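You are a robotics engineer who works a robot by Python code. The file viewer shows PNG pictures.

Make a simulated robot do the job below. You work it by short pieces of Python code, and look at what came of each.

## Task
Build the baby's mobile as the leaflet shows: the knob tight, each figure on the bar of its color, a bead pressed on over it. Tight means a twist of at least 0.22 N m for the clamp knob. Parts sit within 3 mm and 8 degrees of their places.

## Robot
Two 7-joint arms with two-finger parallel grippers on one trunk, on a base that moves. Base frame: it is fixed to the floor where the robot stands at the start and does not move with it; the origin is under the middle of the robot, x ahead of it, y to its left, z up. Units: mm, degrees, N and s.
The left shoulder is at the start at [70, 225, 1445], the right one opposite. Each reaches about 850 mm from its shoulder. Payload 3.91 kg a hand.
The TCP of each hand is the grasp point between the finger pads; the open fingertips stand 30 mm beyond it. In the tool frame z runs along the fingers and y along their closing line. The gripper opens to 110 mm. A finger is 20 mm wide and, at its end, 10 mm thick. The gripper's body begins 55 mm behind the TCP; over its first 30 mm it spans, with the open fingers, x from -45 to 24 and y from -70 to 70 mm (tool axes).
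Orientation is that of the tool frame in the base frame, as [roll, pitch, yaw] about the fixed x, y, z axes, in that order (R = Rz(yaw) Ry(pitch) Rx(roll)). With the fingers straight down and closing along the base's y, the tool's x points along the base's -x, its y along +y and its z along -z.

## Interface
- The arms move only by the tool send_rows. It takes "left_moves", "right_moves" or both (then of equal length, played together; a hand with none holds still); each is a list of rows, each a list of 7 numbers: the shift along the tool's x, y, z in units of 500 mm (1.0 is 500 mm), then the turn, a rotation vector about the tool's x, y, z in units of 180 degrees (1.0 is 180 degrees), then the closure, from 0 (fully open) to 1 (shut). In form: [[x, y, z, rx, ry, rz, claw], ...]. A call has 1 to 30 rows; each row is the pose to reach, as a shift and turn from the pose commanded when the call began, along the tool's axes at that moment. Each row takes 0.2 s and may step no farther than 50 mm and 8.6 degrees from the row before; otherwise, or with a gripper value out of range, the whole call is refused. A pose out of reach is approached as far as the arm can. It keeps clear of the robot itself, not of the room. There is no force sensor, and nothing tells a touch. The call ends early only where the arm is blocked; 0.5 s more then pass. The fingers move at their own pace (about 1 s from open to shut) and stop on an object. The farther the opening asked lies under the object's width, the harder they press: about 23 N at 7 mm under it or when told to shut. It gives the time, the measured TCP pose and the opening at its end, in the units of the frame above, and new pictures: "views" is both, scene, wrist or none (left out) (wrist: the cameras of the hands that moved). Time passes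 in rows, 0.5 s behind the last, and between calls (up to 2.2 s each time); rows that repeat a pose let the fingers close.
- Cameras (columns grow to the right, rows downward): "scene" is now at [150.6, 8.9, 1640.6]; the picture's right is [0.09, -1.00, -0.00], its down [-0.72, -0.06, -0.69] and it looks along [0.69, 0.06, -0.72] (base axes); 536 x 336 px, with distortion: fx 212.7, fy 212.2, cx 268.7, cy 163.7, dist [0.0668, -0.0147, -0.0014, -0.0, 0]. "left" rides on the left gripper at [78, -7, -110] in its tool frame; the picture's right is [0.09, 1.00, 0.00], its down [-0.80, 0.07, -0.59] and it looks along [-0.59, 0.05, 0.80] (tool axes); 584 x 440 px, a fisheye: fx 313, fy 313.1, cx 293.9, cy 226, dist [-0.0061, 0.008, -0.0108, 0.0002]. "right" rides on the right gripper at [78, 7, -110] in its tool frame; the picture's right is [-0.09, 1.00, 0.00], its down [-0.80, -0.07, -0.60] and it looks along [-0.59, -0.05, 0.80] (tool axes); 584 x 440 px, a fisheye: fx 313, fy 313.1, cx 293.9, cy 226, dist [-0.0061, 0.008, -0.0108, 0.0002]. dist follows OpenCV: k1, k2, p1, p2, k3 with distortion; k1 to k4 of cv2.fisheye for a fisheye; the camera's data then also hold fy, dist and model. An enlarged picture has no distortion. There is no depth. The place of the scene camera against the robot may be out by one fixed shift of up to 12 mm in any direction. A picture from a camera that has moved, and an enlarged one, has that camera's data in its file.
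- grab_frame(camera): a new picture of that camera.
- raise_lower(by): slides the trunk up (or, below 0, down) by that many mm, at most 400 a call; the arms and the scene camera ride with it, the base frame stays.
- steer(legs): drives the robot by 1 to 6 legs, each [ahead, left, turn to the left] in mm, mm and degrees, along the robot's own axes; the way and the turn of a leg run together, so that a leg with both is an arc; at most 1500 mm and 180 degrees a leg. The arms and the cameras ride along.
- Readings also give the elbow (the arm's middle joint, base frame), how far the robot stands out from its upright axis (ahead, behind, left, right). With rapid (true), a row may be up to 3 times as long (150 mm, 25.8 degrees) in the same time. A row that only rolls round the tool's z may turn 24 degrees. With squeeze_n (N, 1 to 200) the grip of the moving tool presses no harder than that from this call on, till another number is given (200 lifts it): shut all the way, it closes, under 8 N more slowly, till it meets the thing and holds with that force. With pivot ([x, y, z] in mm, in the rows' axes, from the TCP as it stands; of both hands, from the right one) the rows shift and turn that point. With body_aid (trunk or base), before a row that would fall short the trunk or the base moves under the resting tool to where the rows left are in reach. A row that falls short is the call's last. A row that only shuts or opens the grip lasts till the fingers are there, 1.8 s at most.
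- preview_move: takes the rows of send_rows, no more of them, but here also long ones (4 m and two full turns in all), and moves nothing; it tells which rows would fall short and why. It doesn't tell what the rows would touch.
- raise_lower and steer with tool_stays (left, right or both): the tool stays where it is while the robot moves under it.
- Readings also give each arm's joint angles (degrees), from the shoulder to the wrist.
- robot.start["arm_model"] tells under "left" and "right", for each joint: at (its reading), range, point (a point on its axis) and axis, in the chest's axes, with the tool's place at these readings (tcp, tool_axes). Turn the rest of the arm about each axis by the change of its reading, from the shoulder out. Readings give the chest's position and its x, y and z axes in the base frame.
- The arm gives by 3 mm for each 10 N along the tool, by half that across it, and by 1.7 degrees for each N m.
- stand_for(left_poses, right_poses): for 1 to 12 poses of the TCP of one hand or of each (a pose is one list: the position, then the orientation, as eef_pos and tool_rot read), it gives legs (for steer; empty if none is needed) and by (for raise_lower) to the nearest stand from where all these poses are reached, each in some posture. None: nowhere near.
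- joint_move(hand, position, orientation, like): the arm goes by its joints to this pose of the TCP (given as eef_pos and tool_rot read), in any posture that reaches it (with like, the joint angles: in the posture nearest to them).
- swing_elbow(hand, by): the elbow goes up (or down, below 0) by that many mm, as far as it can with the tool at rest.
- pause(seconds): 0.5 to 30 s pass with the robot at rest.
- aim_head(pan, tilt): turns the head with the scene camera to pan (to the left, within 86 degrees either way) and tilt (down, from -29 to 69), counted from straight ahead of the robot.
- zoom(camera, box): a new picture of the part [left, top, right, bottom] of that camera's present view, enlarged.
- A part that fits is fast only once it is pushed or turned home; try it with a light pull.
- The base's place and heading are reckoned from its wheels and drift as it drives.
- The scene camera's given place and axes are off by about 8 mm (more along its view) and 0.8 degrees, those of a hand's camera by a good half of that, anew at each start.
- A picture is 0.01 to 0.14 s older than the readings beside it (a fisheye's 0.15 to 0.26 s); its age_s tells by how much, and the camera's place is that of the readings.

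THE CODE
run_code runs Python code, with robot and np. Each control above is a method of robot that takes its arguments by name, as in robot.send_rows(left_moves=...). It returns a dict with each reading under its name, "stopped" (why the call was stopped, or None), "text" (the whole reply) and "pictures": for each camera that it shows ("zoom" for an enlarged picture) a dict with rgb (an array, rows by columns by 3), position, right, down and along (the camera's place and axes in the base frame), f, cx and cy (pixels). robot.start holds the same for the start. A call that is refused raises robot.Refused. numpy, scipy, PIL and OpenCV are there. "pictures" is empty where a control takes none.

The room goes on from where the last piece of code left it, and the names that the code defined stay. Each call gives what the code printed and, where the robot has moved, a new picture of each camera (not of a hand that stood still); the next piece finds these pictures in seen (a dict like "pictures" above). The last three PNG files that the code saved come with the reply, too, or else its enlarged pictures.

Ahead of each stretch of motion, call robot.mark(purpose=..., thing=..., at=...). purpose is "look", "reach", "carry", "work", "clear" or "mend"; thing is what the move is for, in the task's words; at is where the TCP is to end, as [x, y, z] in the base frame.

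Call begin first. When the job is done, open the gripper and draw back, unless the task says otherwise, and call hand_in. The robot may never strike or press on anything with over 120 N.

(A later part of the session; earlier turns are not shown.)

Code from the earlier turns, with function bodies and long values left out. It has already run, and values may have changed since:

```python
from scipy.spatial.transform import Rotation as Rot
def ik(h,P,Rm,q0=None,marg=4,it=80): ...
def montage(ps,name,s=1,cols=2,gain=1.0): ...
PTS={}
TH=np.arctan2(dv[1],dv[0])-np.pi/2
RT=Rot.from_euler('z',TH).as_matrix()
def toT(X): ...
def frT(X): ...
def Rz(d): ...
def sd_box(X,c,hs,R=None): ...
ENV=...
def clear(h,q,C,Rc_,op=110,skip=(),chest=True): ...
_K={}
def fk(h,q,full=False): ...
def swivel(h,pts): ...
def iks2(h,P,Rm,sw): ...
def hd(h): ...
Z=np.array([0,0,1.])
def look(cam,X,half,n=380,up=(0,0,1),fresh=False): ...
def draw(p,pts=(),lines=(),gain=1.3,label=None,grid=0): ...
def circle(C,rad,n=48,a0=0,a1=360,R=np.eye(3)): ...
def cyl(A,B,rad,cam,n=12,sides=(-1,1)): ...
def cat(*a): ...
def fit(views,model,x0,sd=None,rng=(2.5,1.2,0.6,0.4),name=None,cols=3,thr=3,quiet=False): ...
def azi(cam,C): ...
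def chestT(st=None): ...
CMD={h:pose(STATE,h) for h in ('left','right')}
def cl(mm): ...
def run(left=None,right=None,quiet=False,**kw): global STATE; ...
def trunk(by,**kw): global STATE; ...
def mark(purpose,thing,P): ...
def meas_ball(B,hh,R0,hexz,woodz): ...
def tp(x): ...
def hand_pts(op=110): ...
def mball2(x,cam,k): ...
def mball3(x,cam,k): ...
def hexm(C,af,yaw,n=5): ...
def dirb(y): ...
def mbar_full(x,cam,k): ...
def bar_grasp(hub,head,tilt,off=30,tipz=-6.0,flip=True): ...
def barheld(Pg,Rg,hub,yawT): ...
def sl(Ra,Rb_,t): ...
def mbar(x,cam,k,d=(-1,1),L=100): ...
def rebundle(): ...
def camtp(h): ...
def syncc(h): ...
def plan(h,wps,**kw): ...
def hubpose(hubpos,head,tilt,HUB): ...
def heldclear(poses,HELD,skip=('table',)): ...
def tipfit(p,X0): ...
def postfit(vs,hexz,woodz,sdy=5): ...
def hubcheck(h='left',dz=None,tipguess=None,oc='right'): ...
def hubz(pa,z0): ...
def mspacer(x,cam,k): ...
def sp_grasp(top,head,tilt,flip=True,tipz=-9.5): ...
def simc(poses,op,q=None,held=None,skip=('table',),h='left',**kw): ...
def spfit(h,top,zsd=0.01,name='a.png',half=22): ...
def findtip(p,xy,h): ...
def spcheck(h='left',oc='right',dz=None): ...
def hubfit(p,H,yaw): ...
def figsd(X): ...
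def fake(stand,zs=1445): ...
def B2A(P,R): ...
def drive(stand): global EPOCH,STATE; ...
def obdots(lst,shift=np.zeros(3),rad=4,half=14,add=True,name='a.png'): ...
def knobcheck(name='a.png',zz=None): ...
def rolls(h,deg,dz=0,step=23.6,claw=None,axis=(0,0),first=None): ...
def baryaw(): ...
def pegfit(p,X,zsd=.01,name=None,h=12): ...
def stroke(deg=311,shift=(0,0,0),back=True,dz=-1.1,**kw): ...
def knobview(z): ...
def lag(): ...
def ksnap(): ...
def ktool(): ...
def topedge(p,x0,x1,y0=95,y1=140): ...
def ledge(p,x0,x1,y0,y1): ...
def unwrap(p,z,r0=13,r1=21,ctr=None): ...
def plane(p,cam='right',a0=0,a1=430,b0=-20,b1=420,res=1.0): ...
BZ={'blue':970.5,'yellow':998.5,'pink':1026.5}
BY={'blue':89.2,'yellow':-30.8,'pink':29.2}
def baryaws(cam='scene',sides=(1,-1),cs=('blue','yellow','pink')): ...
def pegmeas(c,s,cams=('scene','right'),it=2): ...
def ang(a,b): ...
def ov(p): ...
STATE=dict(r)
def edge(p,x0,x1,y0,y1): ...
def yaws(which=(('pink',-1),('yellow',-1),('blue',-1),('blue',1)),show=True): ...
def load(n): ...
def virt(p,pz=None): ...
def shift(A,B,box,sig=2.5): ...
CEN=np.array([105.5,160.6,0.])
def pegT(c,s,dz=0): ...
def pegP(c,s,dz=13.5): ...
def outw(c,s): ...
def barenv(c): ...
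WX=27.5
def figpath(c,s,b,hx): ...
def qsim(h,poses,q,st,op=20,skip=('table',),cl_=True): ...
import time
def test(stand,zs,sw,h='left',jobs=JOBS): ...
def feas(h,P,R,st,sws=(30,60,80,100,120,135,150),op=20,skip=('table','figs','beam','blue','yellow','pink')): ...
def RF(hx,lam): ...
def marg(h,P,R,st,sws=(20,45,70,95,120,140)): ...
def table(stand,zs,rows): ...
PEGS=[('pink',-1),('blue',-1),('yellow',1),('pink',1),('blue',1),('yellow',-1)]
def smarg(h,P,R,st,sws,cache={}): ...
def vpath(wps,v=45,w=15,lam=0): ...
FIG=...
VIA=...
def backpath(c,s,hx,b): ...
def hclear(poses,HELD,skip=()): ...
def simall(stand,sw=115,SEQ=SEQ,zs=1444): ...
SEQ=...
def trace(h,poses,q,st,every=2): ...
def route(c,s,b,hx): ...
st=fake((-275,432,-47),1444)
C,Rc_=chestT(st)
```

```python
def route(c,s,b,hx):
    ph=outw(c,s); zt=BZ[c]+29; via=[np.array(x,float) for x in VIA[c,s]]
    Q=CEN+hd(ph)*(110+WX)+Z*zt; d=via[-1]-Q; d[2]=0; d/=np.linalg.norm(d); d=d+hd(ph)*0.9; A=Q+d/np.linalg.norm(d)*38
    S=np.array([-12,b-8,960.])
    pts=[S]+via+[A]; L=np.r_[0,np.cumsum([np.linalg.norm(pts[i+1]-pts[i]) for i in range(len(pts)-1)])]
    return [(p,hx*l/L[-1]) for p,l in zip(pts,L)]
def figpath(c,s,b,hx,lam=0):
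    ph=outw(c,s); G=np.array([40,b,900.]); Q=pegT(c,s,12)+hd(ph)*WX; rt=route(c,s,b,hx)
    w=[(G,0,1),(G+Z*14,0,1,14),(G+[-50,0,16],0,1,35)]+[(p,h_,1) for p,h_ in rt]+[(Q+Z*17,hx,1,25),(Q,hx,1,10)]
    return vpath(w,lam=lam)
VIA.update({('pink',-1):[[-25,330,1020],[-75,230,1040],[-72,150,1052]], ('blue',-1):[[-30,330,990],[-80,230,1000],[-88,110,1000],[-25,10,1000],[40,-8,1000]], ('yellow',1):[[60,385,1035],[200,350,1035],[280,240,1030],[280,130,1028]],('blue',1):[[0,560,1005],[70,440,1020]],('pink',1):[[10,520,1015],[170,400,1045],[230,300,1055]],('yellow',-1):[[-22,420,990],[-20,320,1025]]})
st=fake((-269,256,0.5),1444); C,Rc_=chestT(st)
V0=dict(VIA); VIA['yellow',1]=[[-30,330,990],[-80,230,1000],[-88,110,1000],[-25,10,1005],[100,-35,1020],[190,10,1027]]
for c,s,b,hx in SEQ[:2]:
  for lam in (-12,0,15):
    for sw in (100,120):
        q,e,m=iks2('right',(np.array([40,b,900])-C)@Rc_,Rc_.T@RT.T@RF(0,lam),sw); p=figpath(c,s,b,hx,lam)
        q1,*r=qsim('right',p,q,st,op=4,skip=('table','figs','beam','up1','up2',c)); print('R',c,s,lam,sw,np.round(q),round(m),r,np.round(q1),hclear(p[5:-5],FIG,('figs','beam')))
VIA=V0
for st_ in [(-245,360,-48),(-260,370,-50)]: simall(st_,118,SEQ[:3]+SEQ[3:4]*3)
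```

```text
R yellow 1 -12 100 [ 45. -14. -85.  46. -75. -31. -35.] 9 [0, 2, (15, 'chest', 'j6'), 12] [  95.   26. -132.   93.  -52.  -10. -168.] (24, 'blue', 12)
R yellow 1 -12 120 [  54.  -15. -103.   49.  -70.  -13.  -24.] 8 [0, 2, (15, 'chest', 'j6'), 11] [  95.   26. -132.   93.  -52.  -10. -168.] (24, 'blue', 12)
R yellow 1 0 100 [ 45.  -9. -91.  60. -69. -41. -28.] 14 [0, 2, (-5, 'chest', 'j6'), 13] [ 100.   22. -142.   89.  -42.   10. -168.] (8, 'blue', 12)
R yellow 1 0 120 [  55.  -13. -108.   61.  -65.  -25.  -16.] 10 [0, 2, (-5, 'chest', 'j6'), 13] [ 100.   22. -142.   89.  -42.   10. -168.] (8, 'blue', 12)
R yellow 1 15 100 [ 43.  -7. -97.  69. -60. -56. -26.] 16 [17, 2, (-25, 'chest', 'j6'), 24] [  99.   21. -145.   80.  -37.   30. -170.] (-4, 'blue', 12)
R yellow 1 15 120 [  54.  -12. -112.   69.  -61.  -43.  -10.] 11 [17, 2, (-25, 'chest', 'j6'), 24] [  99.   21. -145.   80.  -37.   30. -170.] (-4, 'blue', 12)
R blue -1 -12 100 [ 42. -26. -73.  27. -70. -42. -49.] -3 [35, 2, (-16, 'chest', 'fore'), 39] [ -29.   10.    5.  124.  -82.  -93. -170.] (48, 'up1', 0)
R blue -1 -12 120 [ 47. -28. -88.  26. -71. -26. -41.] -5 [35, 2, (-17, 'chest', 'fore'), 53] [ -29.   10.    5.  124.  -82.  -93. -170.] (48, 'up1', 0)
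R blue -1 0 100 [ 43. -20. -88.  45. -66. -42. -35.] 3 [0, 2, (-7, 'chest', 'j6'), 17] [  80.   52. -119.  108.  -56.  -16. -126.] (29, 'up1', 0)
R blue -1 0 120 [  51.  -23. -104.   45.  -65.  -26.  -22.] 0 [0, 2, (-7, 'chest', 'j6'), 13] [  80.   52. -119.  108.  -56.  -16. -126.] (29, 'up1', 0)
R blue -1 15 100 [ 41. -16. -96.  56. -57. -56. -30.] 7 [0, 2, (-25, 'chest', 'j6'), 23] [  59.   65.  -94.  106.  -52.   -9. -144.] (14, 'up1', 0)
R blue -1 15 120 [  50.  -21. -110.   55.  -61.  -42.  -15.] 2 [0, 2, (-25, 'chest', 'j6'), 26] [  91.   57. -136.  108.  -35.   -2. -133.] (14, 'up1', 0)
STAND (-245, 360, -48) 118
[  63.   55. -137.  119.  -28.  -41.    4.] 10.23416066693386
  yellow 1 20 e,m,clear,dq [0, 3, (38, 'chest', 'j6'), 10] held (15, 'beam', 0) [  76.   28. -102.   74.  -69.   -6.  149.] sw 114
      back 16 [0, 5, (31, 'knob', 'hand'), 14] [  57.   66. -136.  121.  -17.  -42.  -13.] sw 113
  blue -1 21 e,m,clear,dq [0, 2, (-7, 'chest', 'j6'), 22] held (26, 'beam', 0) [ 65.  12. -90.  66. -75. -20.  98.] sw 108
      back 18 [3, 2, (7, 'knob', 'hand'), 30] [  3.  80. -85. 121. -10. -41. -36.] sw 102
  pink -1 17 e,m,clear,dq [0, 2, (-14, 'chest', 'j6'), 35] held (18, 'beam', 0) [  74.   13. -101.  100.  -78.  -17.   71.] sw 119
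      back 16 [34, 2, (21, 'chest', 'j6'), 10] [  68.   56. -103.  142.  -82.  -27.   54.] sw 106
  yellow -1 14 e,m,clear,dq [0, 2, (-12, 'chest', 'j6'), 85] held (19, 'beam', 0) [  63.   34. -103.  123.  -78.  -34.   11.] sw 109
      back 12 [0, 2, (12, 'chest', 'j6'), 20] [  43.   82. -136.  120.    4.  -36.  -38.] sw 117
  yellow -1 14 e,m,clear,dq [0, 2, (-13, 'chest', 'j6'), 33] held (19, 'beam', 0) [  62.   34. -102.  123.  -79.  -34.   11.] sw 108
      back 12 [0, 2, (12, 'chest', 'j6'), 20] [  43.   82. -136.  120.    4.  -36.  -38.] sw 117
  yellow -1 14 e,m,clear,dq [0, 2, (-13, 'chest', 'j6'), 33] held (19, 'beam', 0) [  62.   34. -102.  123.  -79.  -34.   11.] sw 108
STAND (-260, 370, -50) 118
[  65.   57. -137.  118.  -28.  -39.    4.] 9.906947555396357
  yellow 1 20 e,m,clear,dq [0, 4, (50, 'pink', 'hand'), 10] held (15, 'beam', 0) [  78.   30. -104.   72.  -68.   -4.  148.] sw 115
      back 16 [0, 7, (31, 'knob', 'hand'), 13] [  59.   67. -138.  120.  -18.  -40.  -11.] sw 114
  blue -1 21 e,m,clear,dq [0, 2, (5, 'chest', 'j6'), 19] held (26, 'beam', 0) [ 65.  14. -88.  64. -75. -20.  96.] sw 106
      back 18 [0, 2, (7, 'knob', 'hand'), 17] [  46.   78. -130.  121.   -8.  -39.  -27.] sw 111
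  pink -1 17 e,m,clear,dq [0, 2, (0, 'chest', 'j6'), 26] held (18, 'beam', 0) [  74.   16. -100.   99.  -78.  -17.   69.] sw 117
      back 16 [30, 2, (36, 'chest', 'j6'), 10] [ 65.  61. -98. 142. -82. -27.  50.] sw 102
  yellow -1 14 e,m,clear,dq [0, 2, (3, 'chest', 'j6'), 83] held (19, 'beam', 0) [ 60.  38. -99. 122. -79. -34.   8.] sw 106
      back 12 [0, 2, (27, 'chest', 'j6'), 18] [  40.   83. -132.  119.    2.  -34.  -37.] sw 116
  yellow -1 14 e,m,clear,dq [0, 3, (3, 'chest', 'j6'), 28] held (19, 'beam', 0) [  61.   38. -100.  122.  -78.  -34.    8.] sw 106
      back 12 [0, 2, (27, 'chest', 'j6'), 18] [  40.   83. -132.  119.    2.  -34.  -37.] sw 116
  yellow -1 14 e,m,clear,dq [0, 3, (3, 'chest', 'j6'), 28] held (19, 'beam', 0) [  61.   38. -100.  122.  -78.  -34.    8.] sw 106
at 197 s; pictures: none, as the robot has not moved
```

```python
def bfk(h,Q):
    ax,pt,K,K2,at,T,tcp,_=_K[h]; th=np.radians(Q-at); B=len(Q)
    Ri=np.eye(3)+np.sin(th)[...,None,None]*K+(1-np.cos(th))[...,None,None]*K2
    R=np.tile(np.eye(3),(B,1,1)); t=np.zeros((B,3)); pts=np.zeros((B,7,3)); axs=np.zeros((B,7,3))
    for i in range(7):
        pts[:,i]=R@pt[i]+t; axs[:,i]=R@ax[i]; R=R@Ri[:,i]; t=pts[:,i]-R@pt[i]
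    return R@tcp+t,R@T,pts,axs
def bik(h,P,Rm,Q,it=4,marg=2):
    rg=_K[h][7]; lo=rg[:,0]+marg; hi=rg[:,1]-marg
    for k in range(it+1):
        p,R,pts,axs=bfk(h,Q); E=Rm@R.transpose(0,2,1); w_=0.5*np.stack([E[:,2,1]-E[:,1,2],E[:,0,2]-E[:,2,0],E[:,1,0]-E[:,0,1]],1)
        e=np.c_[P-p,200*w_]
        if k==it: break
        J=np.concatenate([np.cross(axs,p[:,None]-pts),200*axs],2).transpose(0,2,1); w=np.ones((len(Q),7))
        for _ in range(2):
            Jw=J*w[:,None]; dq=w*(Jw.transpose(0,2,1)@np.linalg.solve(Jw@Jw.transpose(0,2,1)+300*np.eye(6),e[...,None]))[...,0]
            bad=((Q>=hi-1e-6)&(dq>0))|((Q<=lo+1e-6)&(dq<0))
            if not bad.any(): break
            w[bad]=0
        dq=np.degrees(dq); dq*=np.minimum(1,20/np.maximum(np.abs(dq).max(1),1e-9))[:,None]; Q=np.clip(Q+dq,lo,hi)
    return Q,np.linalg.norm(e,axis=1),p,R,pts
RDN=np.diag([1.,-1,-1])
def o2R(O):
    "orientation from (tilt a, tilt b, heading of tool x), table frame; the fingers lean toward the tilt vector by its length"
    O=np.asarray(O,float); sh=O.shape[:-1]; O=O.reshape(-1,3)
    R=(Rot.from_rotvec(np.radians(np.c_[O[:,1],-O[:,0],0*O[:,0]]))*Rot.from_rotvec(np.radians(np.c_[0*O[:,0],0*O[:,0],O[:,2]]))).as_matrix()@RDN
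    return R.reshape(*sh,3,3)
def R2o(R,near=0):
    z=R[:,2]; t=np.degrees(np.arccos(np.clip(-z[2],-1,1))); d=z[:2]/max(np.linalg.norm(z[:2]),1e-9)*t
    M=Rot.from_rotvec(np.radians([d[1],-d[0],0])).as_matrix().T@R; h_=np.degrees(np.arctan2(M[1,0],M[0,0])); return np.r_[d,near+(h_-near+180)%360-180]
def WP(P,hx,lam=0,lean=None): return np.r_[P,(hd(hx)[:2]*lam if lean is None else hd(lean[0])[:2]*lean[1]),hx]
print(np.abs(o2R(WP([0,0,0],40,25)[3:])-RT.T@RF(40,25)).max(), R2o(RT.T@RF(40,25)))
def hpts(op):
    y=op/2; return np.array([[x,yy,z,r] for x,yy,z,r in [(0,-40,-78,24),(0,0,-78,24),(0,40,-78,24),(-14,52,-65,10),(14,52,-65,10),(-14,-52,-65,10),(14,-52,-65,10),(-30,0,-72,17),(0,0,-120,37),(0,0,-150,36),(88,0,-124,25),(60,0,-132,18)]]+[[0,s*(y+5),z,10] for s in (-1,1) for z in (21,2)]+[[0,s*(y+8),z,11] for s in (-1,1) for z in (-18,-40)],float)
HUNG=[]
def hungsd(X):
    d=np.full(len(X),999.)
    for c,s in HUNG:
        ph=outw(c,s); R=Rz(ph); P=pegT(c,s)
        d=np.minimum(d,np.minimum(sd_box(X,P-Z*71,[31,7,28],R),sd_box(X,P+hd(ph)*18-Z*20,[12,3,25],R))); d=np.minimum(d,np.linalg.norm(X-P-Z*11,axis=1)-11)
    return d
ENV['hung']=hungsd
def durs(W,v=45,w=8.0):
    dP=np.linalg.norm(np.diff(W[...,:3],axis=-2),axis=-1); R=o2R(W[...,3:]); dO=np.diff(W[...,3:],axis=-2)
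    tl=np.linalg.norm(W[...,3:5],axis=-1); pure=(np.abs(dO[...,:2]).max(-1)<1e-6)
    ang=np.linalg.norm(dO,axis=-1); return np.maximum(dP/v,ang/np.where(pure,18,w))
def evalp(h,W,q0,st,op,held,free,skip=('table',),ns=4,detail=False,want=25,mwant=12,other=None):
    "W (B,n,6): waypoints; free=(i,j): segments i..j-1 are checked for clearance"
    C,Rc_=chestT(st); B,n,_=W.shape; rg=_K[h][7]; Q=np.tile(q0,(B,1)).astype(float); H=hpts(op); H=H if held is None else np.r_[H,held]
    cost=durs(W).sum(1)*1.0; info=[]; dd=durs(W)
    for i in range(n-1):
        m=ns if free[0]<=i<free[1] else 2
        for t in np.arange(1,m+1)/m:
            X=W[:,i]*(1-t)+W[:,i+1]*t; Rw=o2R(X[:,3:]); Qp=Q
            Q,e,p,R,pts=bik(h,(X[:,:3]-C)@Rc_,Rc_.T@Rw,Q); mg=np.minimum(Q-rg[:,0],rg[:,1]-Q); mg[:,3]=np.minimum(Q[:,3]-14,rg[3,1]-Q[:,3]+4)
            jv=np.abs(Q-Qp)[:,:6].max(1)/np.maximum(dd[:,i]/m,0.3)
            cost+=np.clip(e-0.5,0,None)*0.6+(np.clip(mwant-mg,0,None)**2).sum(1)*0.012+np.clip(jv-12,0,None)**2*0.004
            A=np.stack([pts[:,3]*(1-u)+pts[:,4]*u for u in (0,.33,.66,1)]+[pts[:,5]],1); ra=np.array([50,42,42,50,48.])
            dc=(sd_box(A.reshape(-1,3),[20,0,-90],[90,100,110]).reshape(B,-1)-50-ra).min(1)
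            Hw=np.einsum('bij,kj->bki',Rw,H[:,:3])+X[:,None,:3]
            dc=np.minimum(dc,(sd_box(((Hw-C)@Rc_).reshape(-1,3),[20,0,-90],[90,100,110]).reshape(B,-1)-50-H[:,3]).min(1))
            cost+=np.clip(25-dc,0,None)**2*0.01
            Aw=np.concatenate([Hw,A@Rc_.T+C],1); rr=np.r_[H[:,3],ra]; F=Aw.reshape(-1,3); dm=np.full(B,999.); who=''
            for nme,f in ENV.items():
                if nme in skip: continue
                d=(f(F).reshape(B,-1)-rr).min(1)
                if detail and d[0]<dm[0]: who=nme
                dm=np.minimum(dm,d)
            if free[0]<=i<free[1]:
                u=(i-free[0]+t); u2=(free[1]-i-t); wn=want*min(1,0.35+1.3*min(u,u2)); cost+=np.clip(wn-dm,0,None)**2*0.04+np.clip(4-dm,0,None)*1.0
            if detail: info.append((i,round(t,2),np.round(X[0]),np.round(Q[0]),round(e[0],1),round(mg[0].min()),round(dc[0]),round(dm[0]),who))
    cost+=(np.clip(np.linalg.norm(W[:,:,3:5],axis=2)-np.maximum(np.linalg.norm(W[:,0,3:5],axis=1),np.linalg.norm(W[:,-1,3:5],axis=1))[:,None],0,None)**2).sum(1)*0.002
    return (cost,Q,info) if detail else (cost,Q)
def optp(h,head,via,tail,q0,st=None,op=20,held=None,skip=('table',),gens=30,pop=48,qend=None,seed=0,sd=(35,35,30,7,7,12),verbose=1,**kw):
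    head,via,tail=[np.array(x,float).reshape(-1,6) for x in (head,via,tail)]; rs=np.random.RandomState(seed); mu=via.ravel().copy(); S=np.tile(sd,len(via)).astype(float); best=(1e9,mu)
    free=(len(head)-1,len(head)+len(via)); mk=lambda V:np.concatenate([np.tile(head,(len(V),1,1)),V.reshape(len(V),-1,6),np.tile(tail,(len(V),1,1))],1)
    for g in range(gens if len(via) else 0):
        V=mu+rs.randn(pop,len(mu))*S; V[0]=mu; V[1]=best[1]
        c,Q=evalp(h,mk(V),q0,st,op,held,free,skip,**kw)
        if qend is not None: c=c+qend(Q)
        o=np.argsort(c)
        if c[o[0]]<best[0]: best=(c[o[0]],V[o[0]].copy())
        k=pop//5; w=np.log(k+.5)-np.log(np.arange(1,k+1)); w/=w.sum(); E=V[o[:k]]
        S=0.7*S+0.3*np.sqrt(w@((E-mu)**2)); mu=w@E
    W=mk(best[1][None]); c,Q,info=evalp(h,W,q0,st,op,held,free,skip,detail=True,**kw); fr=[x for x in info if free[0]<=x[0]<free[1]]
    if verbose: 
        w=min(fr,key=lambda x:x[7]); print(f'  cost {c[0]:.1f} rows {durs(W).sum():.0f} err {max(x[4] for x in info)} marg {min(x[5] for x in info)} chest {min(x[6] for x in info)} env {w[7]} {w[8]}@{w[0]+w[1]} q',np.round(Q[0]),'sw',round(swivel(h,fk(h,Q[0],True)[2])))
    if verbose>1:
        for x in info: print('   ',*x)
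    return W[0],Q[0],c[0]
def figjob(c,s,b,hx,lam,a=40,zg=900):
    ph=outw(c,s); G=np.array([a,b,zg]); Q=pegT(c,s,zg-888)+hd(ph)*WX; via=np.array(VIA[c,s],float)
    d=via[-1]-Q; d[2]=0; d/=np.linalg.norm(d); d=d+hd(ph)*0.9; A=Q+Z*17+d/np.linalg.norm(d)*36
    pts=np.r_[[G+[-52,-8,60]],via]; L=np.r_[0,np.cumsum(np.linalg.norm(np.diff(np.r_[pts,[A]],axis=0),axis=1))]; L/=L[-1]
    w0,w1=WP(G,0,lam),WP(A,hx,lam)
    return [WP(G,0,lam),WP(G+Z*14,0,lam),WP(G+[-48,0,16],0,lam)],[np.r_[p,w0[3:]*(1-l)+w1[3:]*l] for p,l in zip(pts,L)],[w1,WP(Q+Z*17,hx,lam),WP(Q,hx,lam)]
st=fake((-290,395,-40),1444); C,Rc_=chestT(st); t0=time.time()
q0,e,m=iks2('left',(np.array([40,383.5,900])-C)@Rc_,Rc_.T@RT.T@RF(0,-10),115); GONE={0}
W,q,c=optp('left',*figjob(*SEQ[0],-10),q0,st,op=4,held=FIG,verbose=2); print(time.time()-t0)
```

```text
2.220446049250313e-16 [19.15 16.07 40.  ]
  cost 20.9 rows 21 err 0.0 marg 12 chest 56 env 21 yellow@8.0 q [ 72.  13. -93.  55. -67. -18. 134.] sw 112
    0 0.5 [ 40. 384. 907. -10.  -0.   0.] [  66.   51. -122.  108.  -44.  -18.   -1.] 0.0 25 164 -16 beam
    0 1.0 [ 40. 384. 914. -10.  -0.   0.] [  66.   52. -122.  109.  -44.  -18.   -1.] 0.0 25 160 -9 beam
    1 0.5 [ 16. 384. 915. -10.  -0.   0.] [  65.   51. -122.  111.  -44.  -22.    2.] 0.0 25 140 6 beam
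    1 1.0 [ -8. 384. 916. -10.  -0.   0.] [  63.   49. -122.  114.  -44.  -25.    4.] 0.0 25 121 30 beam
    2 0.25 [-16. 381. 931. -10.  -0.   4.] [  64.   49. -121.  117.  -47.  -27.   11.] 0.0 26 104 29 beam
    2 0.5 [-24. 378. 946.  -9.  -0.   7.] [  65.   49. -120.  120.  -49.  -28.   18.] 0.0 27 88 34 beam
    2 0.75 [-32. 375. 962.  -9.  -0.  11.] [  65.   49. -118.  123.  -52.  -29.   25.] 0.0 25 72 41 beam
    2 1.0 [-39. 372. 977.  -8.  -0.  14.] [  66.   49. -117.  126.  -56.  -30.   33.] 0.0 22 56 50 beam
    3 0.25 [ -21.  372. 1002.   -8.   -0.   20.] [  69.   52. -115.  129.  -60.  -28.   40.] 0.0 19 60 36 beam
    3 0.5 [  -2.  373. 1027.   -7.   -1.   27.] [  73.   56. -112.  132.  -64.  -24.   47.] 0.0 16 69 26 beam
    3 0.75 [  17.  373. 1053.   -6.   -1.   33.] [  77.   59. -110.  134.  -68.  -20.   53.] 0.0 14 83 40 beam
    3 1.0 [  36.  373. 1078.   -6.   -1.   39.] [  81.   63. -107.  136.  -72.  -16.   59.] 0.0 12 99 65 beam
    4 0.25 [  71.  371. 1071.   -5.   -1.   46.] [  81.   65. -107.  131.  -71.  -14.   59.] 0.0 13 132 60 beam
    4 0.5 [ 106.  368. 1063.   -4.   -1.   53.] [  81.   66. -106.  125.  -70.  -13.   59.] 0.0 14 165 59 beam
    4 0.75 [ 142.  366. 1056.   -3.   -2.   60.] [  81.   66. -106.  119.  -69.  -12.   60.] 0.0 15 197 74 beam
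    4 1.0 [ 177.  363. 1049.   -2.   -2.   67.] [  81.   65. -106.  112.  -67.  -10.   62.] 0.0 17 230 96 blue
    5 0.25 [ 214.  330. 1043.   -1.   -2.   77.] [  80.   59. -104.  103.  -67.   -8.   69.] 0.0 17 266 97 pink
    5 0.5 [ 250.  297. 1038.    0.   -3.   87.] [  80.   52. -103.   92.  -66.   -7.   76.] 0.0 18 277 73 pink
    5 0.75 [ 287.  264. 1032.    2.   -3.   98.] [  79.   45. -102.   79.  -66.   -5.   82.] 0.0 18 268 64 pink
    5 1.0 [ 323.  231. 1026.    3.   -4.  108.] [  78.   37. -101.   65.  -65.   -3.   87.] 0.0 19 252 71 pink
    6 0.25 [ 315.  206. 1031.    4.   -4.  114.] [ 78.  33. -99.  63. -66.  -5.  94.] 0.0 18 245 65 pink
    6 0.5 [ 308.  182. 1036.    5.   -4.  119.] [ 77.  30. -97.  61. -67.  -6. 100.] 0.0 17 237 71 pink
    6 0.75 [ 300.  158. 1041.    5.   -5.  125.] [ 77.  26. -96.  58. -68.  -7. 107.] 0.0 16 229 66 pink
    6 1.0 [ 292.  133. 1045.    6.   -5.  131.] [ 77.  22. -95.  55. -69.  -9. 113.] 0.0 15 220 69 pink
    7 0.25 [ 283.  121. 1041.    7.   -5.  135.] [ 76.  20. -94.  54. -69. -10. 117.] 0.0 15 215 64 yellow
    7 0.5 [ 273.  109. 1036.    7.   -5.  138.] [ 76.  18. -94.  53. -68. -11. 121.] 0.0 16 209 49 yellow
    7 0.75 [ 264.   97. 1032.    8.   -5.  142.] [ 75.  16. -93.  51. -68. -13. 125.] 0.0 16 203 34 yellow
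    7 1.0 [ 254.   84. 1027.    8.   -6.  145.] [ 74.  13. -92.  49. -67. -14. 129.] 0.0 17 197 21 yellow
    8 0.5 [ 236.   83. 1027.    8.   -6.  145.] [ 74.  14. -92.  53. -68. -16. 132.] 0.0 16 198 8 yellow
    8 1.0 [ 218.   82. 1027.    8.   -6.  145.] [ 73.  14. -92.  57. -69. -18. 135.] 0.0 15 198 -8 yellow
    9 0.5 [ 218.   82. 1019.    8.   -6.  145.] [ 72.  14. -92.  56. -68. -18. 135.] 0.0 16 196 -10 yellow
    9 1.0 [ 218.   82. 1010.    8.   -6.  145.] [ 72.  13. -93.  55. -67. -18. 134.] 0.0 17 194 -12 yellow
13.518226623535156
at 197 s; pictures: none, as the robot has not moved
```

```python
def figheld(lam):
    R=RT.T@RF(0,lam); X=FIG.copy(); X[:,:3]=(FIG[:,:3]@RDN.T)@R; return X
def backjob(c,s,hx,lam,b,lam2):
    ph=outw(c,s); Q=pegT(c,s,12)+hd(ph)*WX; G=np.array([40,b,900.]); U=Q+Z*32+hd(ph)*8; E=G+[-3,0,38]
    w0,w1=WP(U,hx,lam),WP(E,0,lam2); via=[]
    for l in (0.15,0.5,0.85):
        x=w0*(1-l)+w1*l; x[2]=max(x[2]+20,1090 if (l<0.7 and (c,s) not in (('blue',1),('yellow',-1))) else 0); via.append(x)
    return [WP(Q,hx,lam),w0],via,[w1,WP(G,0,lam2)]
def fullseq(stand,lams,seq=SEQ,gens=10,pop=30,sw=115):
    global GONE,HUNG
    st=fake(stand,1444); C,Rc_=chestT(st); GONE=set(); HUNG=[]; tot=0; print('STAND',stand)
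    q,e,m=iks2('left',(np.array([40,seq[0][2],900])-C)@Rc_,Rc_.T@RT.T@RF(0,lams[0]),sw)
    for i,(c,s,b,hx) in enumerate(seq):
        GONE.add(int(round((b-383.5)/50))); print(c,s,end='')
        W,q,k=optp('left',*figjob(c,s,b,hx,lams[i]),q,st,op=4,held=figheld(lams[i]),gens=gens,pop=pop); tot+=k; HUNG.append((c,s))
        if i<len(seq)-1: print('   back',end=''); W,q,k=optp('left',*backjob(c,s,hx,lams[i],seq[i+1][2],lams[i+1]),q,st,op=26,gens=gens-3,pop=pop); tot+=k
    print('total',tot); GONE=set(); HUNG=[]
t0=time.time(); fullseq((-290,400,-41),[-10,-6,-15,-5,0,15]); print(time.time()-t0)
```

```text
STAND (-290, 400, -41)
yellow 1  cost 22.3 rows 22 err 0.0 marg 12 chest 69 env 21 yellow@8.0 q [ 71.  14. -90.  54. -67. -19. 133.] sw 110
   back  cost 20.1 rows 20 err 0.0 marg 13 chest 112 env 18 beam@5.0 q [  59.   60. -120.  112.  -39.  -27.   -9.] sw 111
blue -1  cost 17.7 rows 17 err 0.0 marg 13 chest 34 env 19 beam@2.25 q [ 65.  -1. -85.  43. -68. -20.  78.] sw 110
   back  cost 16.2 rows 16 err 0.0 marg 12 chest 99 env 21 figs@5.0 q [  45.   71. -105.  110.  -42.  -16.  -21.] sw 105
pink -1  cost 13.2 rows 12 err 0.0 marg 9 chest 53 env 20 pink@7.0 q [ 66.  15. -88.  86. -73. -12.  43.] sw 105
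   back  cost 13.2 rows 13 err 0.0 marg 8 chest 97 env 18 hung@1.25 q [  39.   79. -108.  115.  -28.  -28.  -30.] sw 106
yellow -1  cost 15.5 rows 9 err 0.0 marg 2 chest 76 env 18 yellow@6.0 q [ 64.  28. -96. 106. -80. -22.  -6.] sw 107
   back  cost 13.4 rows 10 err 0.0 marg 2 chest 60 env 17 beam@5.0 q [  39.   85. -118.  117.  -14.  -30.  -40.] sw 111
pink 1  cost 23.3 rows 22 err 0.0 marg 9 chest 50 env 19 pink@7.0 q [  80.   37. -102.   81.  -71.   -5. -158.] sw 111
   back  cost 21.3 rows 21 err 0.0 marg 9 chest 115 env 13 beam@5.0 q [  37.   84. -134.  116.   23.  -39.  -58.] sw 120
blue 1  cost 16.5 rows 15 err 0.0 marg 8 chest 61 env 16 blue@5.75 q [  67.   59. -108.  114.  -42.  -24.  -98.] sw 104
total 192.52034280567958
21.715067386627197
at 197 s; pictures: none, as the robot has not moved
```

```python
def beadO(head,t,flip): return np.r_[hd(head)[:2]*t,head if flip else head+180]
def beadoff(t,flip): 
    "where the bead's centre sits in the tool frame"
    return np.array([(-1 if flip else 1)*min(5,t/6),0,25.])
def beadW(X,head,t,flip):
    O=beadO(head,t,flip); return np.r_[X-o2R(O)@beadoff(t,flip),O]
def statics(h,Ws,st,op=34,skip=('table',),seeds=None):
    "best posture for each pose: returns (score,q,margin,clearance)"
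    C,Rc_=chestT(st); rg=_K[h][7]; Ws=np.array(Ws); n=len(Ws)
    S=np.array(seeds if seeds is not None else [[10,25,-10,85,0,-70,0],[30,40,-50,80,-40,-50,0],[60,40,-90,80,-50,-30,0],[90,30,-120,80,-40,0,0],[45,10,-40,40,-40,-40,0],[70,15,-90,50,-50,-20,0],[0,60,-50,110,-20,-40,0],[50,50,-100,90,20,30,0]],float)
    W=np.repeat(Ws,len(S),0); Q=np.tile(S,(n,1)); Rw=o2R(W[:,3:]); Rm=Rc_.T@Rw; P=(W[:,:3]-C)@Rc_
    for k in range(4):
        p,R,pts,axs=bfk(h,Q); x=np.einsum('bji,bj->bi',R,Rm[:,:,0]); Q[:,6]=np.clip((Q[:,6]+np.degrees(np.arctan2(x[:,1],x[:,0]))*np.sign((axs[:,6]*R[:,:,2]).sum(1))+180)%360-180,-170,170)
        Q,e,p,R,pts=bik(h,P,Rm,Q,it=8)
    mg=np.minimum(Q-rg[:,0],rg[:,1]-Q); mg[:,3]=np.minimum(Q[:,3]-14,rg[3,1]-Q[:,3]+4); mg=mg.min(1); H=hpts(op); B=len(W)
    A=np.stack([pts[:,1]*0.4+pts[:,3]*0.6]+[pts[:,3]*(1-u)+pts[:,4]*u for u in (0,.2,.4,.6,.8,1)]+[pts[:,5]],1); ra=np.array([50,50,42,42,42,42,50,48.])
    dc=(sd_box(A[:,1:].reshape(-1,3),[20,0,-90],[90,100,110]).reshape(B,-1)-50-ra[1:]).min(1)
    Aw=np.concatenate([np.einsum('bij,kj->bki',Rw,H[:,:3])+W[:,None,:3],A@Rc_.T+C],1); rr=np.r_[H[:,3],ra]; F=Aw.reshape(-1,3); dm=dc.copy(); who=np.array(['chest ']*B)
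    for nme,f in ENV.items():
        d=f(F).reshape(B,-1)-rr
        if nme in skip: d[:,12:20]=999
        d=d.min(1); who[d<dm]=nme; dm=np.minimum(dm,d)
    sc=np.where(e<0.7,np.minimum(mg*1.5,dm),-99); j=sc.reshape(n,-1).argmax(1)+np.arange(n)*len(S)
    return [(sc[k],Q[k],mg[k],dm[k],who[k]) for k in j]
BEAD={k:np.r_[toT(PTS['bead'+k])[:2],767.5] for k in 'ABCDEF'}
GONE=set(range(6)); HUNG=list(PEGS); STAND=(-290,400,-41)
def beadsearch(k,stand,zss,h='left',heads=range(-130,51,15),ts=(0,15,25,35,45,55),top=3):
    for zs in zss:
        st=fake(stand,zs); cand=[(hd_,t,f) for hd_ in heads for t in ts for f in (False,True)]
        r=statics(h,[beadW(BEAD[k],*c) for c in cand],st); o=np.argsort([-x[0] for x in r])[:top]
        print(k,zs,' | '.join(f'{cand[i]} m{r[i][2]:.0f} c{r[i][3]:.0f}{r[i][4]}' for i in o if r[i][0]>-99))
t0=time.time()
for k in 'DEF': beadsearch(k,STAND,(1444,1370,1300,1220,1150))
for k in 'ABC': beadsearch(k,STAND,(1444,1300))
print(time.time()-t0)
```

```text
D 1444 (-70, 45, False) m19 c29table | (-55, 45, False) m26 c25base | (-85, 35, False) m10 c29hung
D 1370 (-100, 35, False) m31 c44hung | (-115, 25, True) m23 c33hung | (-115, 25, False) m23 c33hung
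D 1300 (-115, 35, False) m37 c48leaf | (-100, 35, False) m32 c44hung | (-130, 25, False) m28 c42hung
D 1220 (-115, 35, False) m35 c48leaf | (-130, 25, False) m31 c46leaf | (-100, 35, False) m44 c44hung
D 1150 (-115, 35, False) m36 c48leaf | (-130, 25, False) m30 c46leaf | (-100, 35, False) m36 c44hung
E 1444 (-55, 45, True) m-7 c-17hung | (-55, 45, False) m-7 c-17hung | (-40, 45, True) m-4 c-28hung
E 1370 (-85, 45, True) m22 c26hung | (-85, 45, False) m19 c26hung | (-85, 55, True) m18 c26table
E 1300 (-100, 35, False) m27 c34leaf | (-100, 35, True) m35 c34leaf | (-100, 45, True) m22 c30leaf
E 1220 (-100, 35, False) m42 c34leaf | (-100, 35, True) m42 c34leaf | (-100, 45, True) m43 c30leaf
E 1150 (-100, 35, False) m34 c34leaf | (-100, 35, True) m34 c34leaf | (-100, 45, True) m22 c30leaf
F 1444 
F 1370 
F 1300 
F 1220 (-10, 45, True) m19 c26wedge | (-10, 45, False) m19 c26wedge | (-10, 55, True) m22 c25wedge
F 1150 (-25, 45, True) m28 c41table | (-25, 45, False) m22 c29table | (-10, 35, True) m22 c28wedge
A 1444 (20, 45, True) m30 c44beam | (20, 45, False) m29 c45beam | (-25, 55, True) m29 c43table
A 1300 (-55, 55, False) m29 c30beam | (-55, 55, True) m20 c29table | (-25, 55, False) m19 c43table
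B 1444 (35, 55, True) m26 c38table | (20, 45, False) m27 c37up2 | (20, 45, True) m27 c37up2
B 1300 (35, 45, True) m18 c29beam | (20, 45, True) m18 c37up2 | (20, 45, False) m18 c37up2
C 1444 (-130, 35, False) m35 c48beam | (-115, 45, True) m28 c41table | (-130, 25, False) m45 c37beam
C 1300 (-130, 35, False) m49 c48beam | (-130, 25, False) m50 c37beam | (-115, 35, False) m48 c34beam
12.378467559814453
at 197 s; pictures: none, as the robot has not moved
```

```python
GONE=set(); HUNG=[]
PL,RL=CMD['left']; PR,RR=CMD['right']
mark('clear','clamp knob and pink bar',PR+Z*125)
r=run(left=[(PL,RL,cl(26))],right=[(PR,RR,cl(56))],squeeze_n=200)
o=yaws(show=False)
r=trunk(125)
print(STATE['trunk travel left (down, up)'])
o=yaws(which=(('pink',-1),('pink',1),('yellow',-1),('blue',-1),('blue',1)))
```

```text
t 198.5 stopped None chest z 1319.0
  left T [ 203.93  229.73 1041.1 ] err [-0.63  1.07  1.11] [-0.11  0.6  -0.36] open 25.9 q [  63.   44. -101.   93.    7.   41. -120.] sw 97
  right T [ 104.91  160.88 1061.6 ] err [-0.83 -0.56  0.76] [ 0.04  0.14 -0.12] open 56.5 q [ 116.   29. -116.  124.  -67.   12.  100.] sw 139
pink -1 [   7.29  111.14 1039.5 ] yaw 26.69 r 109.7
yellow -1 [  15.67  223.18 1011.7 ] yaw -35.02 r 109.4
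blue -1 [102.36  50.64 983.9 ] yaw 88.48 r 109.8
blue 1 [108.17 270.15 983.9 ] yaw 88.48 r 109.8
centre [105.26 160.39 983.9 ]
t 200.5 stopped None chest z 1443.1
  left T [ 203.51  230.17 1165.3 ] err [-1.23  1.17  0.31] [-0.11  0.6  -0.66] open 25.9 q [  64.   44. -101.   93.    7.   41. -119.] sw 97
  right T [ 104.09  160.61 1186.3 ] err [-1.33 -1.26  0.46] [ 0.04  0.14 -0.12] open 56.5 q [ 117.   29. -116.  124.  -67.   12.  100.] sw 139
[-940.0, 0.0]
pink -1 [   7.59  110.9  1039.5 ] yaw 26.76 r 109.9
pink 1 [ 203.98  209.15 1039.5 ] yaw 26.4 r 109.7
yellow -1 [  15.98  223.22 1011.7 ] yaw -35.01 r 109.5
blue -1 [102.69  50.58 983.9 ] yaw 88.43 r 109.8
blue 1 [108.71 270.16 983.9 ] yaw 88.43 r 109.8
centre [105.7  160.37 983.9 ]
at 201 s; pictures: scene, right, left, b.png
```

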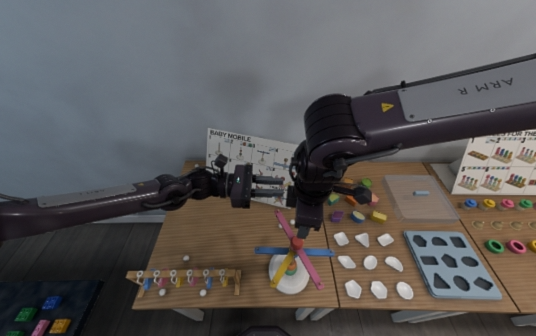

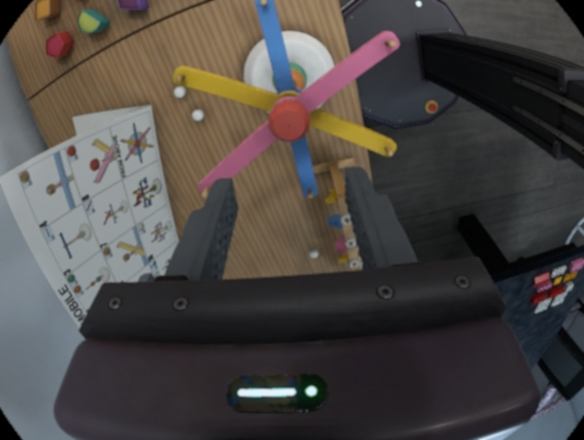

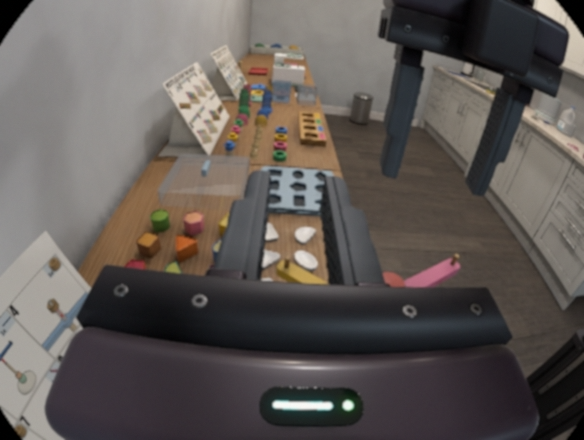

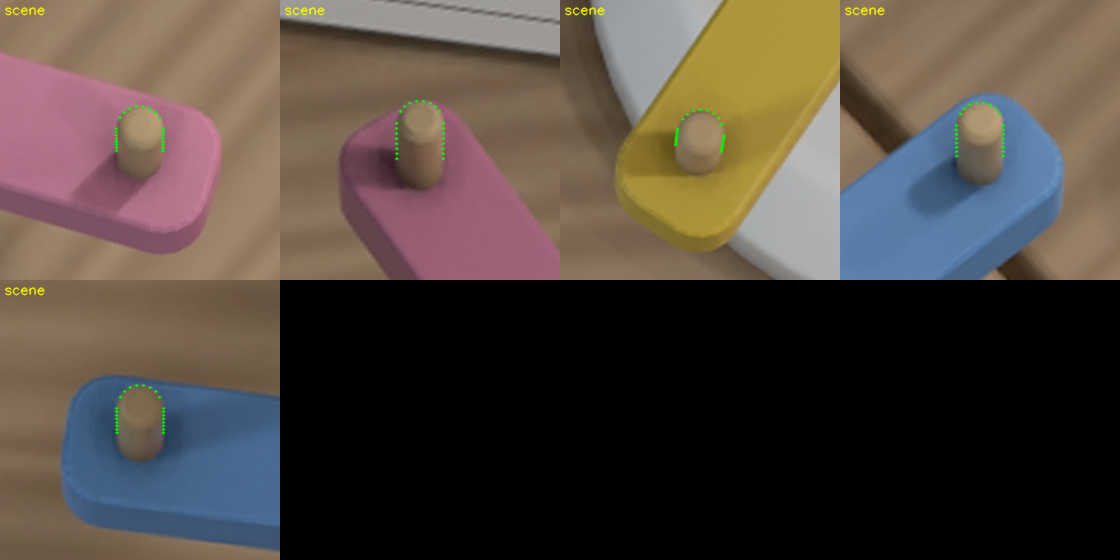

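```python
CEN=np.array([105.6,160.4,0.]); BY.update(blue=88.43,yellow=-35.0,pink=26.58)
RACKB=[383.5,433.4,483.2,533.0,582.8,632.7]
HV={k:[look('scene',frT([55,RACKB[k],865]),42,n=500)] for k in range(6)}
pr_=look('right',frT([58,383.5,850]),70,n=800); ps_=look('right',frT([58,383.5,872]),34,n=800)
montage([draw(pr_,[PTS['rp1']]),draw(ps_,[PTS['rp1']])],'a.png'); montage([draw(HV[k][0],[frT([67.5,RACKB[k],898.4])]) for k in range(6)],'b.png',cols=3)
```

```text
at 201 s; pictures: a.png, b.png
```

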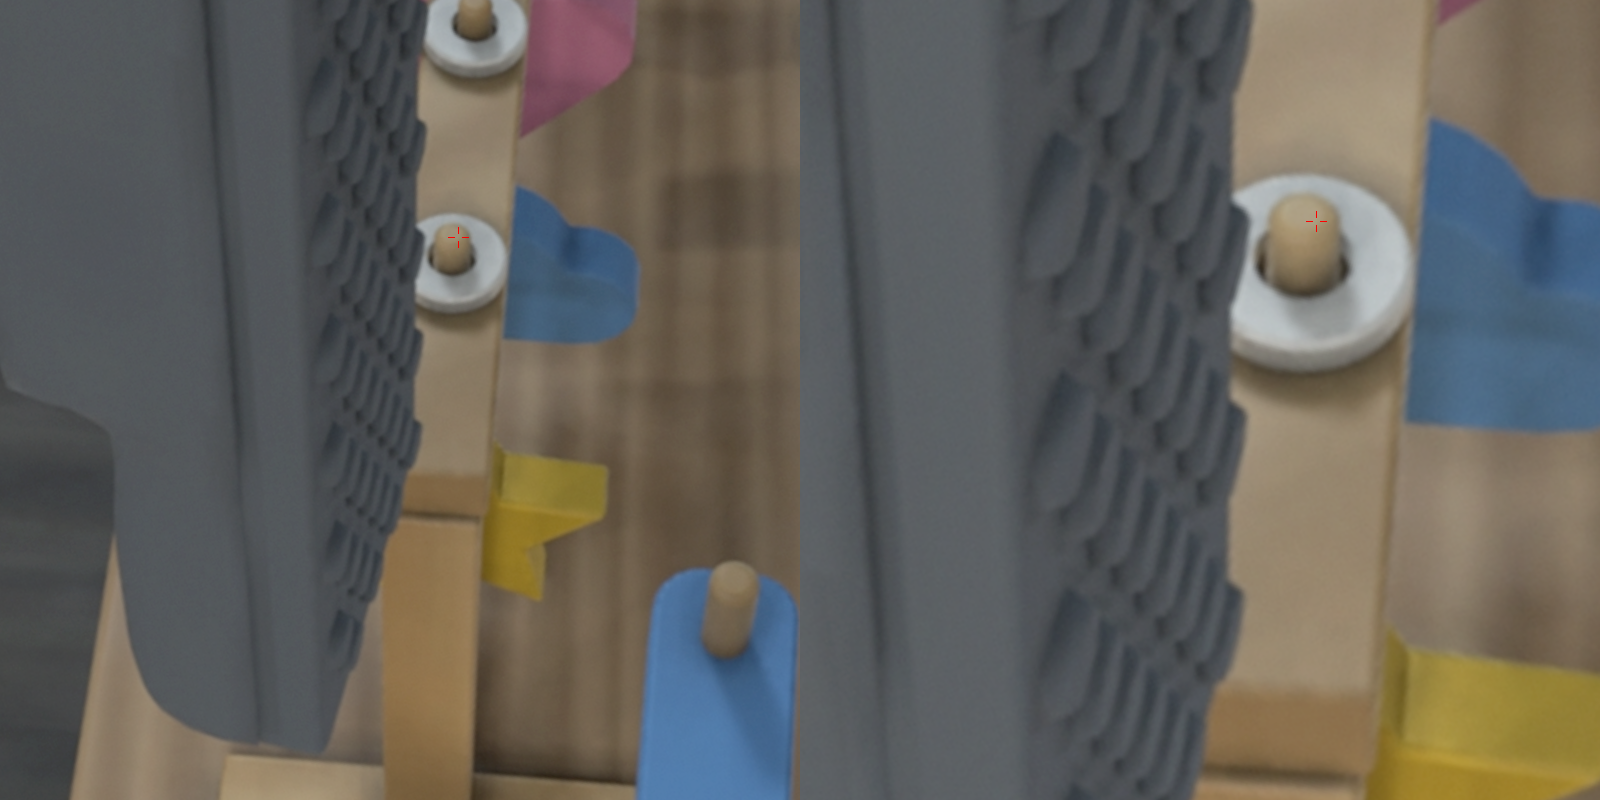

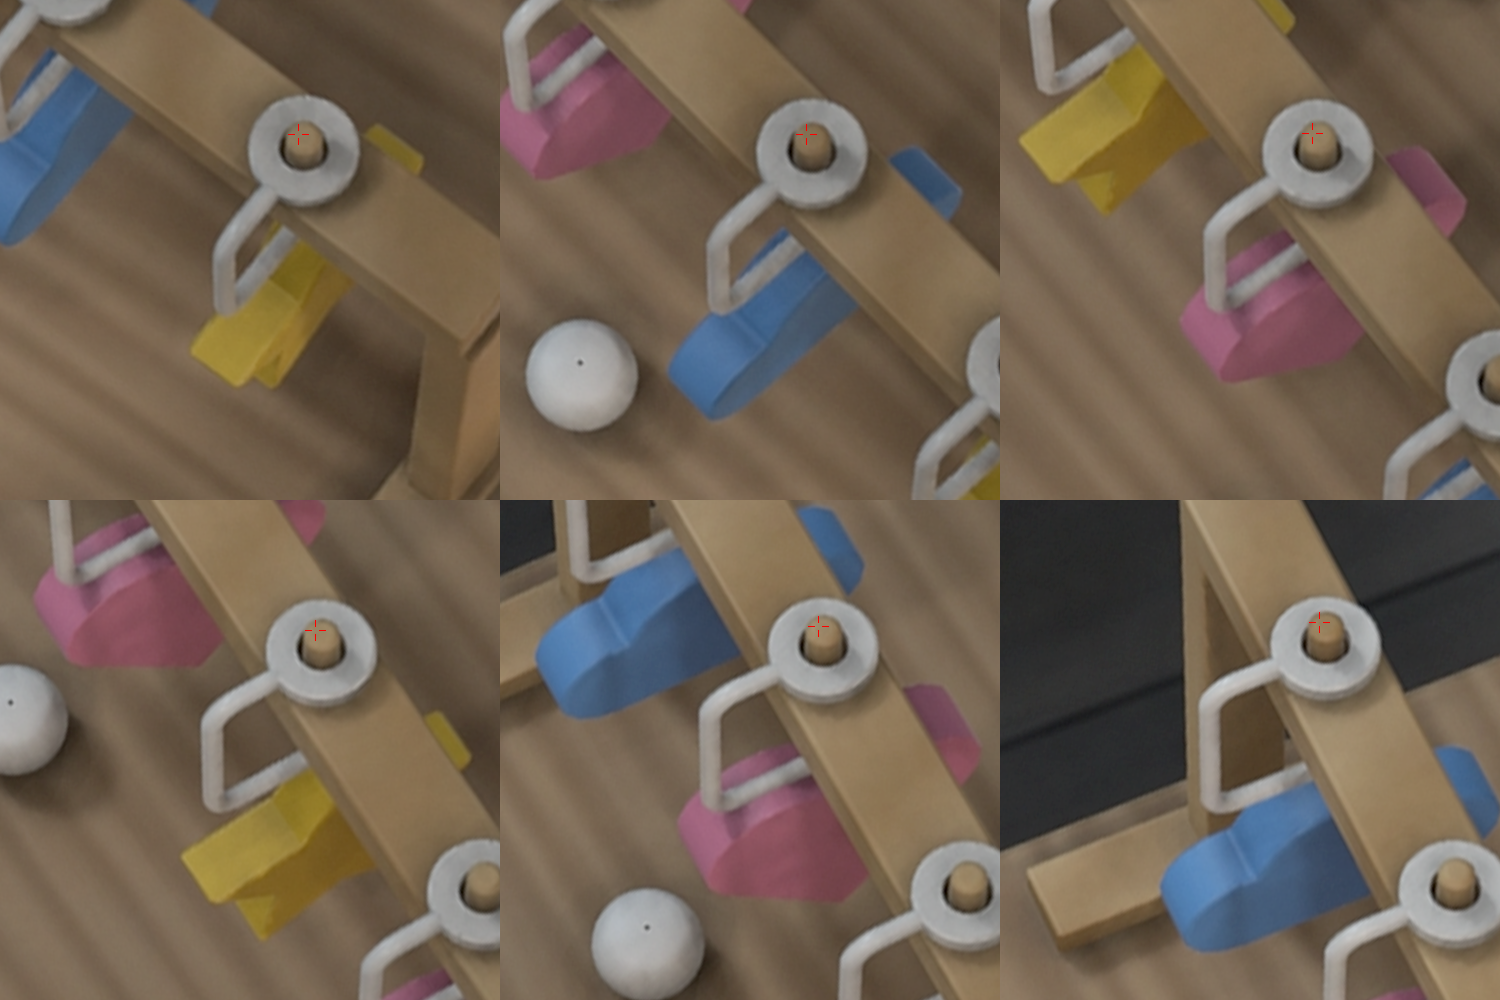

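```python
def hanger(C,ph,wx,dz,hh,c,rw=1.9,low=True,ring=True,R=np.eye(3)):
    "C: centre of the ring's top face (base frame); ph: base heading of the wire"
    e=R@dirb(ph); U=R@Z; A=C-U*1.6+e*11; B=C-U*(1.6+dz)+e*wx; Dn=C-U*hh+e*wx; parts=[]
    if ring:
        az=azi(c,C); P,T=circle(C,9.0,20,az+100,az+260,R); k=(P-C)@e<7.5; parts.append((P[k],T[k]))
        P,T=circle(C-U*3,9.0,20,az-80,az+80,R); k=(P-C)@e<7.5; parts.append((P[k],T[k]))
    parts+=[cyl(A+(B-A)*0.08,A+(B-A)*0.75,rw,c,7),cyl(B-U*6,Dn+U*5,rw,c,8)]
    if low: parts.append(cyl(Dn-e*4,Dn-e*13,rw,c,5))
    return cat(*parts)
ims=[]
for k in range(6):
    C0=frT([67.5,RACKB[k],891.2])
    x=fit(HV[k],lambda x,c,j:hanger(np.r_[x[:2],891.2],x[2],x[3],x[4],x[5],c),[*C0[:2],180+np.degrees(TH),24,0,40],sd=[3,3,1.0,10,1.5,20],rng=(3,1.5,.8,.5),quiet=True)
    print(k,toT(np.r_[x[:2],891.2]),x[2]-np.degrees(TH),x[3:]); ims.append(fit.ims[0])
montage(ims,'a.png',cols=3)
```

```text
0 [ 68.04 382.64 891.2 ] 180.15505436658339 [26.86  0.16 41.11]
1 [ 68.03 432.67 891.2 ] 179.99067924439856 [25.92  3.09 41.62]
2 [ 68.23 482.53 891.2 ] 178.24228308419208 [24.88  5.98 43.05]
3 [ 68.27 532.44 891.2 ] 180.411691010449 [25.23  0.24 41.63]
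4 [ 68.28 582.53 891.2 ] 179.88033725091952 [24.89  2.57 42.11]
5 [ 68.45 632.48 891.2 ] 180.09868550445486 [23.06  0.58 41.67]
at 201 s; pictures: a.png
```

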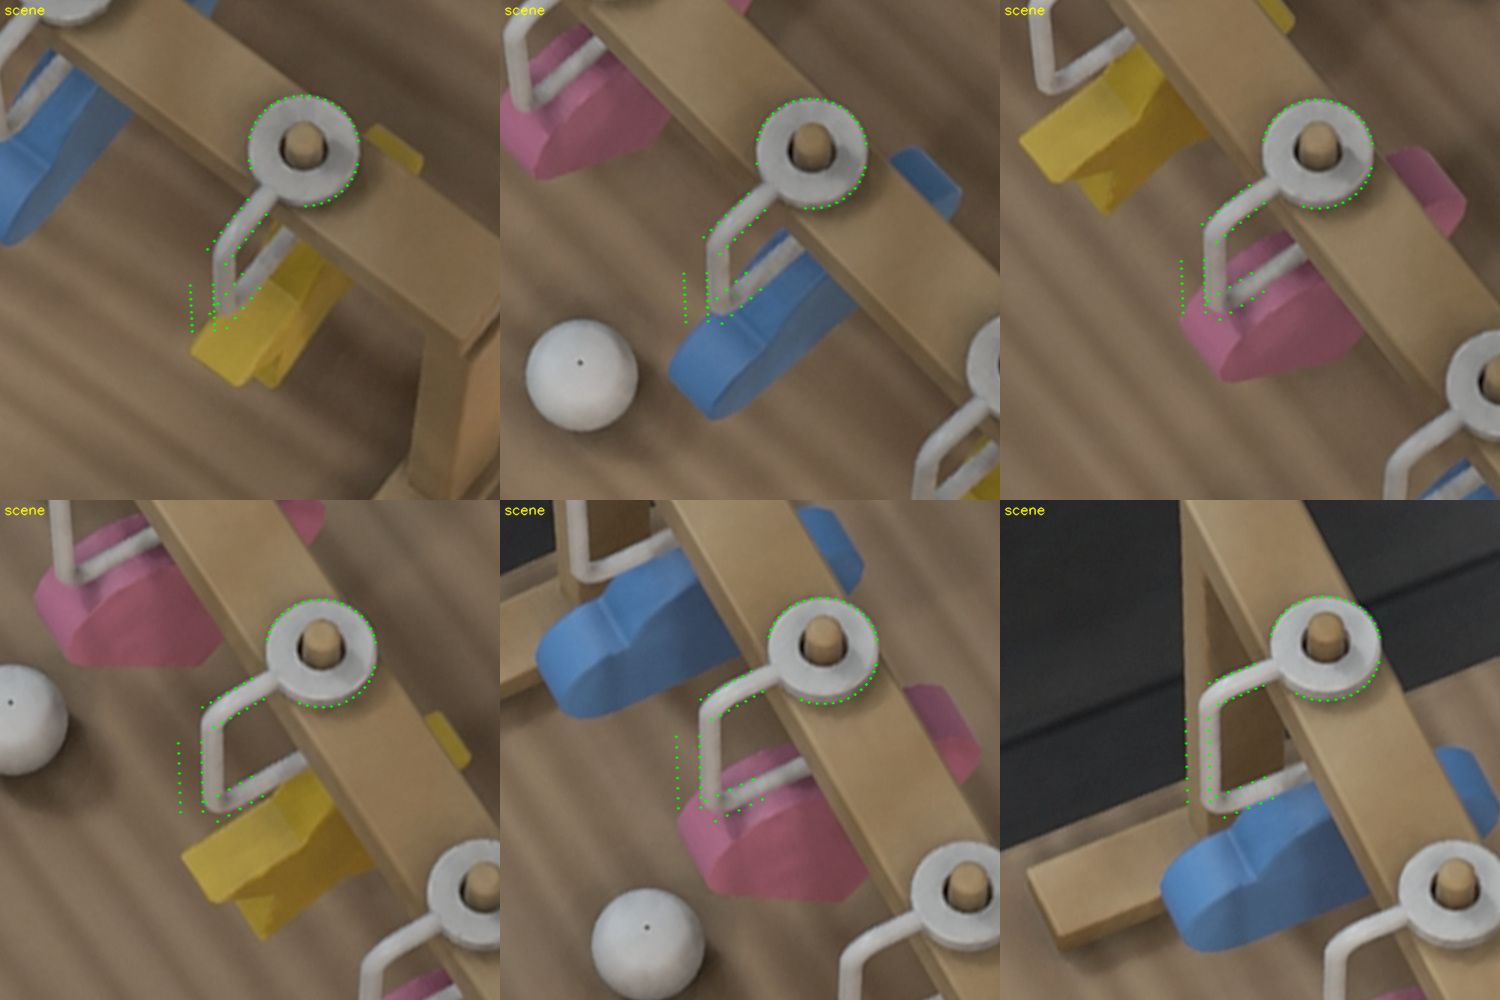

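```python
ims=[]; RACK={}
for k in range(6):
    C0=frT([68.2,382.6+50*k,891.2])
    x=fit(HV[k],lambda x,c,j:hanger(np.r_[x[:2],891.2],x[2],x[3],x[4],x[5],c,rw=x[6]),[*C0[:2],180+np.degrees(TH),20.5,0,42,1.8],sd=[3,3,1.0,10,1.0,20,1],rng=(1.2,.8,.5,.4),quiet=True)
    print(k,toT(np.r_[x[:2],891.2]),x[2]-np.degrees(TH),x[3:]); ims.append(fit.ims[0]); RACK[k]=toT(np.r_[x[:2],891.2])
montage(ims,'a.png',cols=3)
```

```text
0 [ 68.04 382.65 891.2 ] 179.97081335032675 [20.98  0.04 41.64  1.81]
1 [ 68.03 432.65 891.2 ] 180.1059051377732 [20.99  0.04 41.57  1.79]
2 [ 68.23 482.52 891.2 ] 179.8128606637711 [20.95  0.14 41.62  1.72]
3 [ 68.26 532.45 891.2 ] 179.93843244133174 [20.9   0.12 41.48  1.73]
4 [ 68.28 582.53 891.2 ] 179.76150986317722 [20.86  0.16 41.35  1.69]
5 [ 68.45 632.51 891.2 ] 179.8513570907636 [20.86  0.28 41.45  1.68]
at 201 s; pictures: a.png
```

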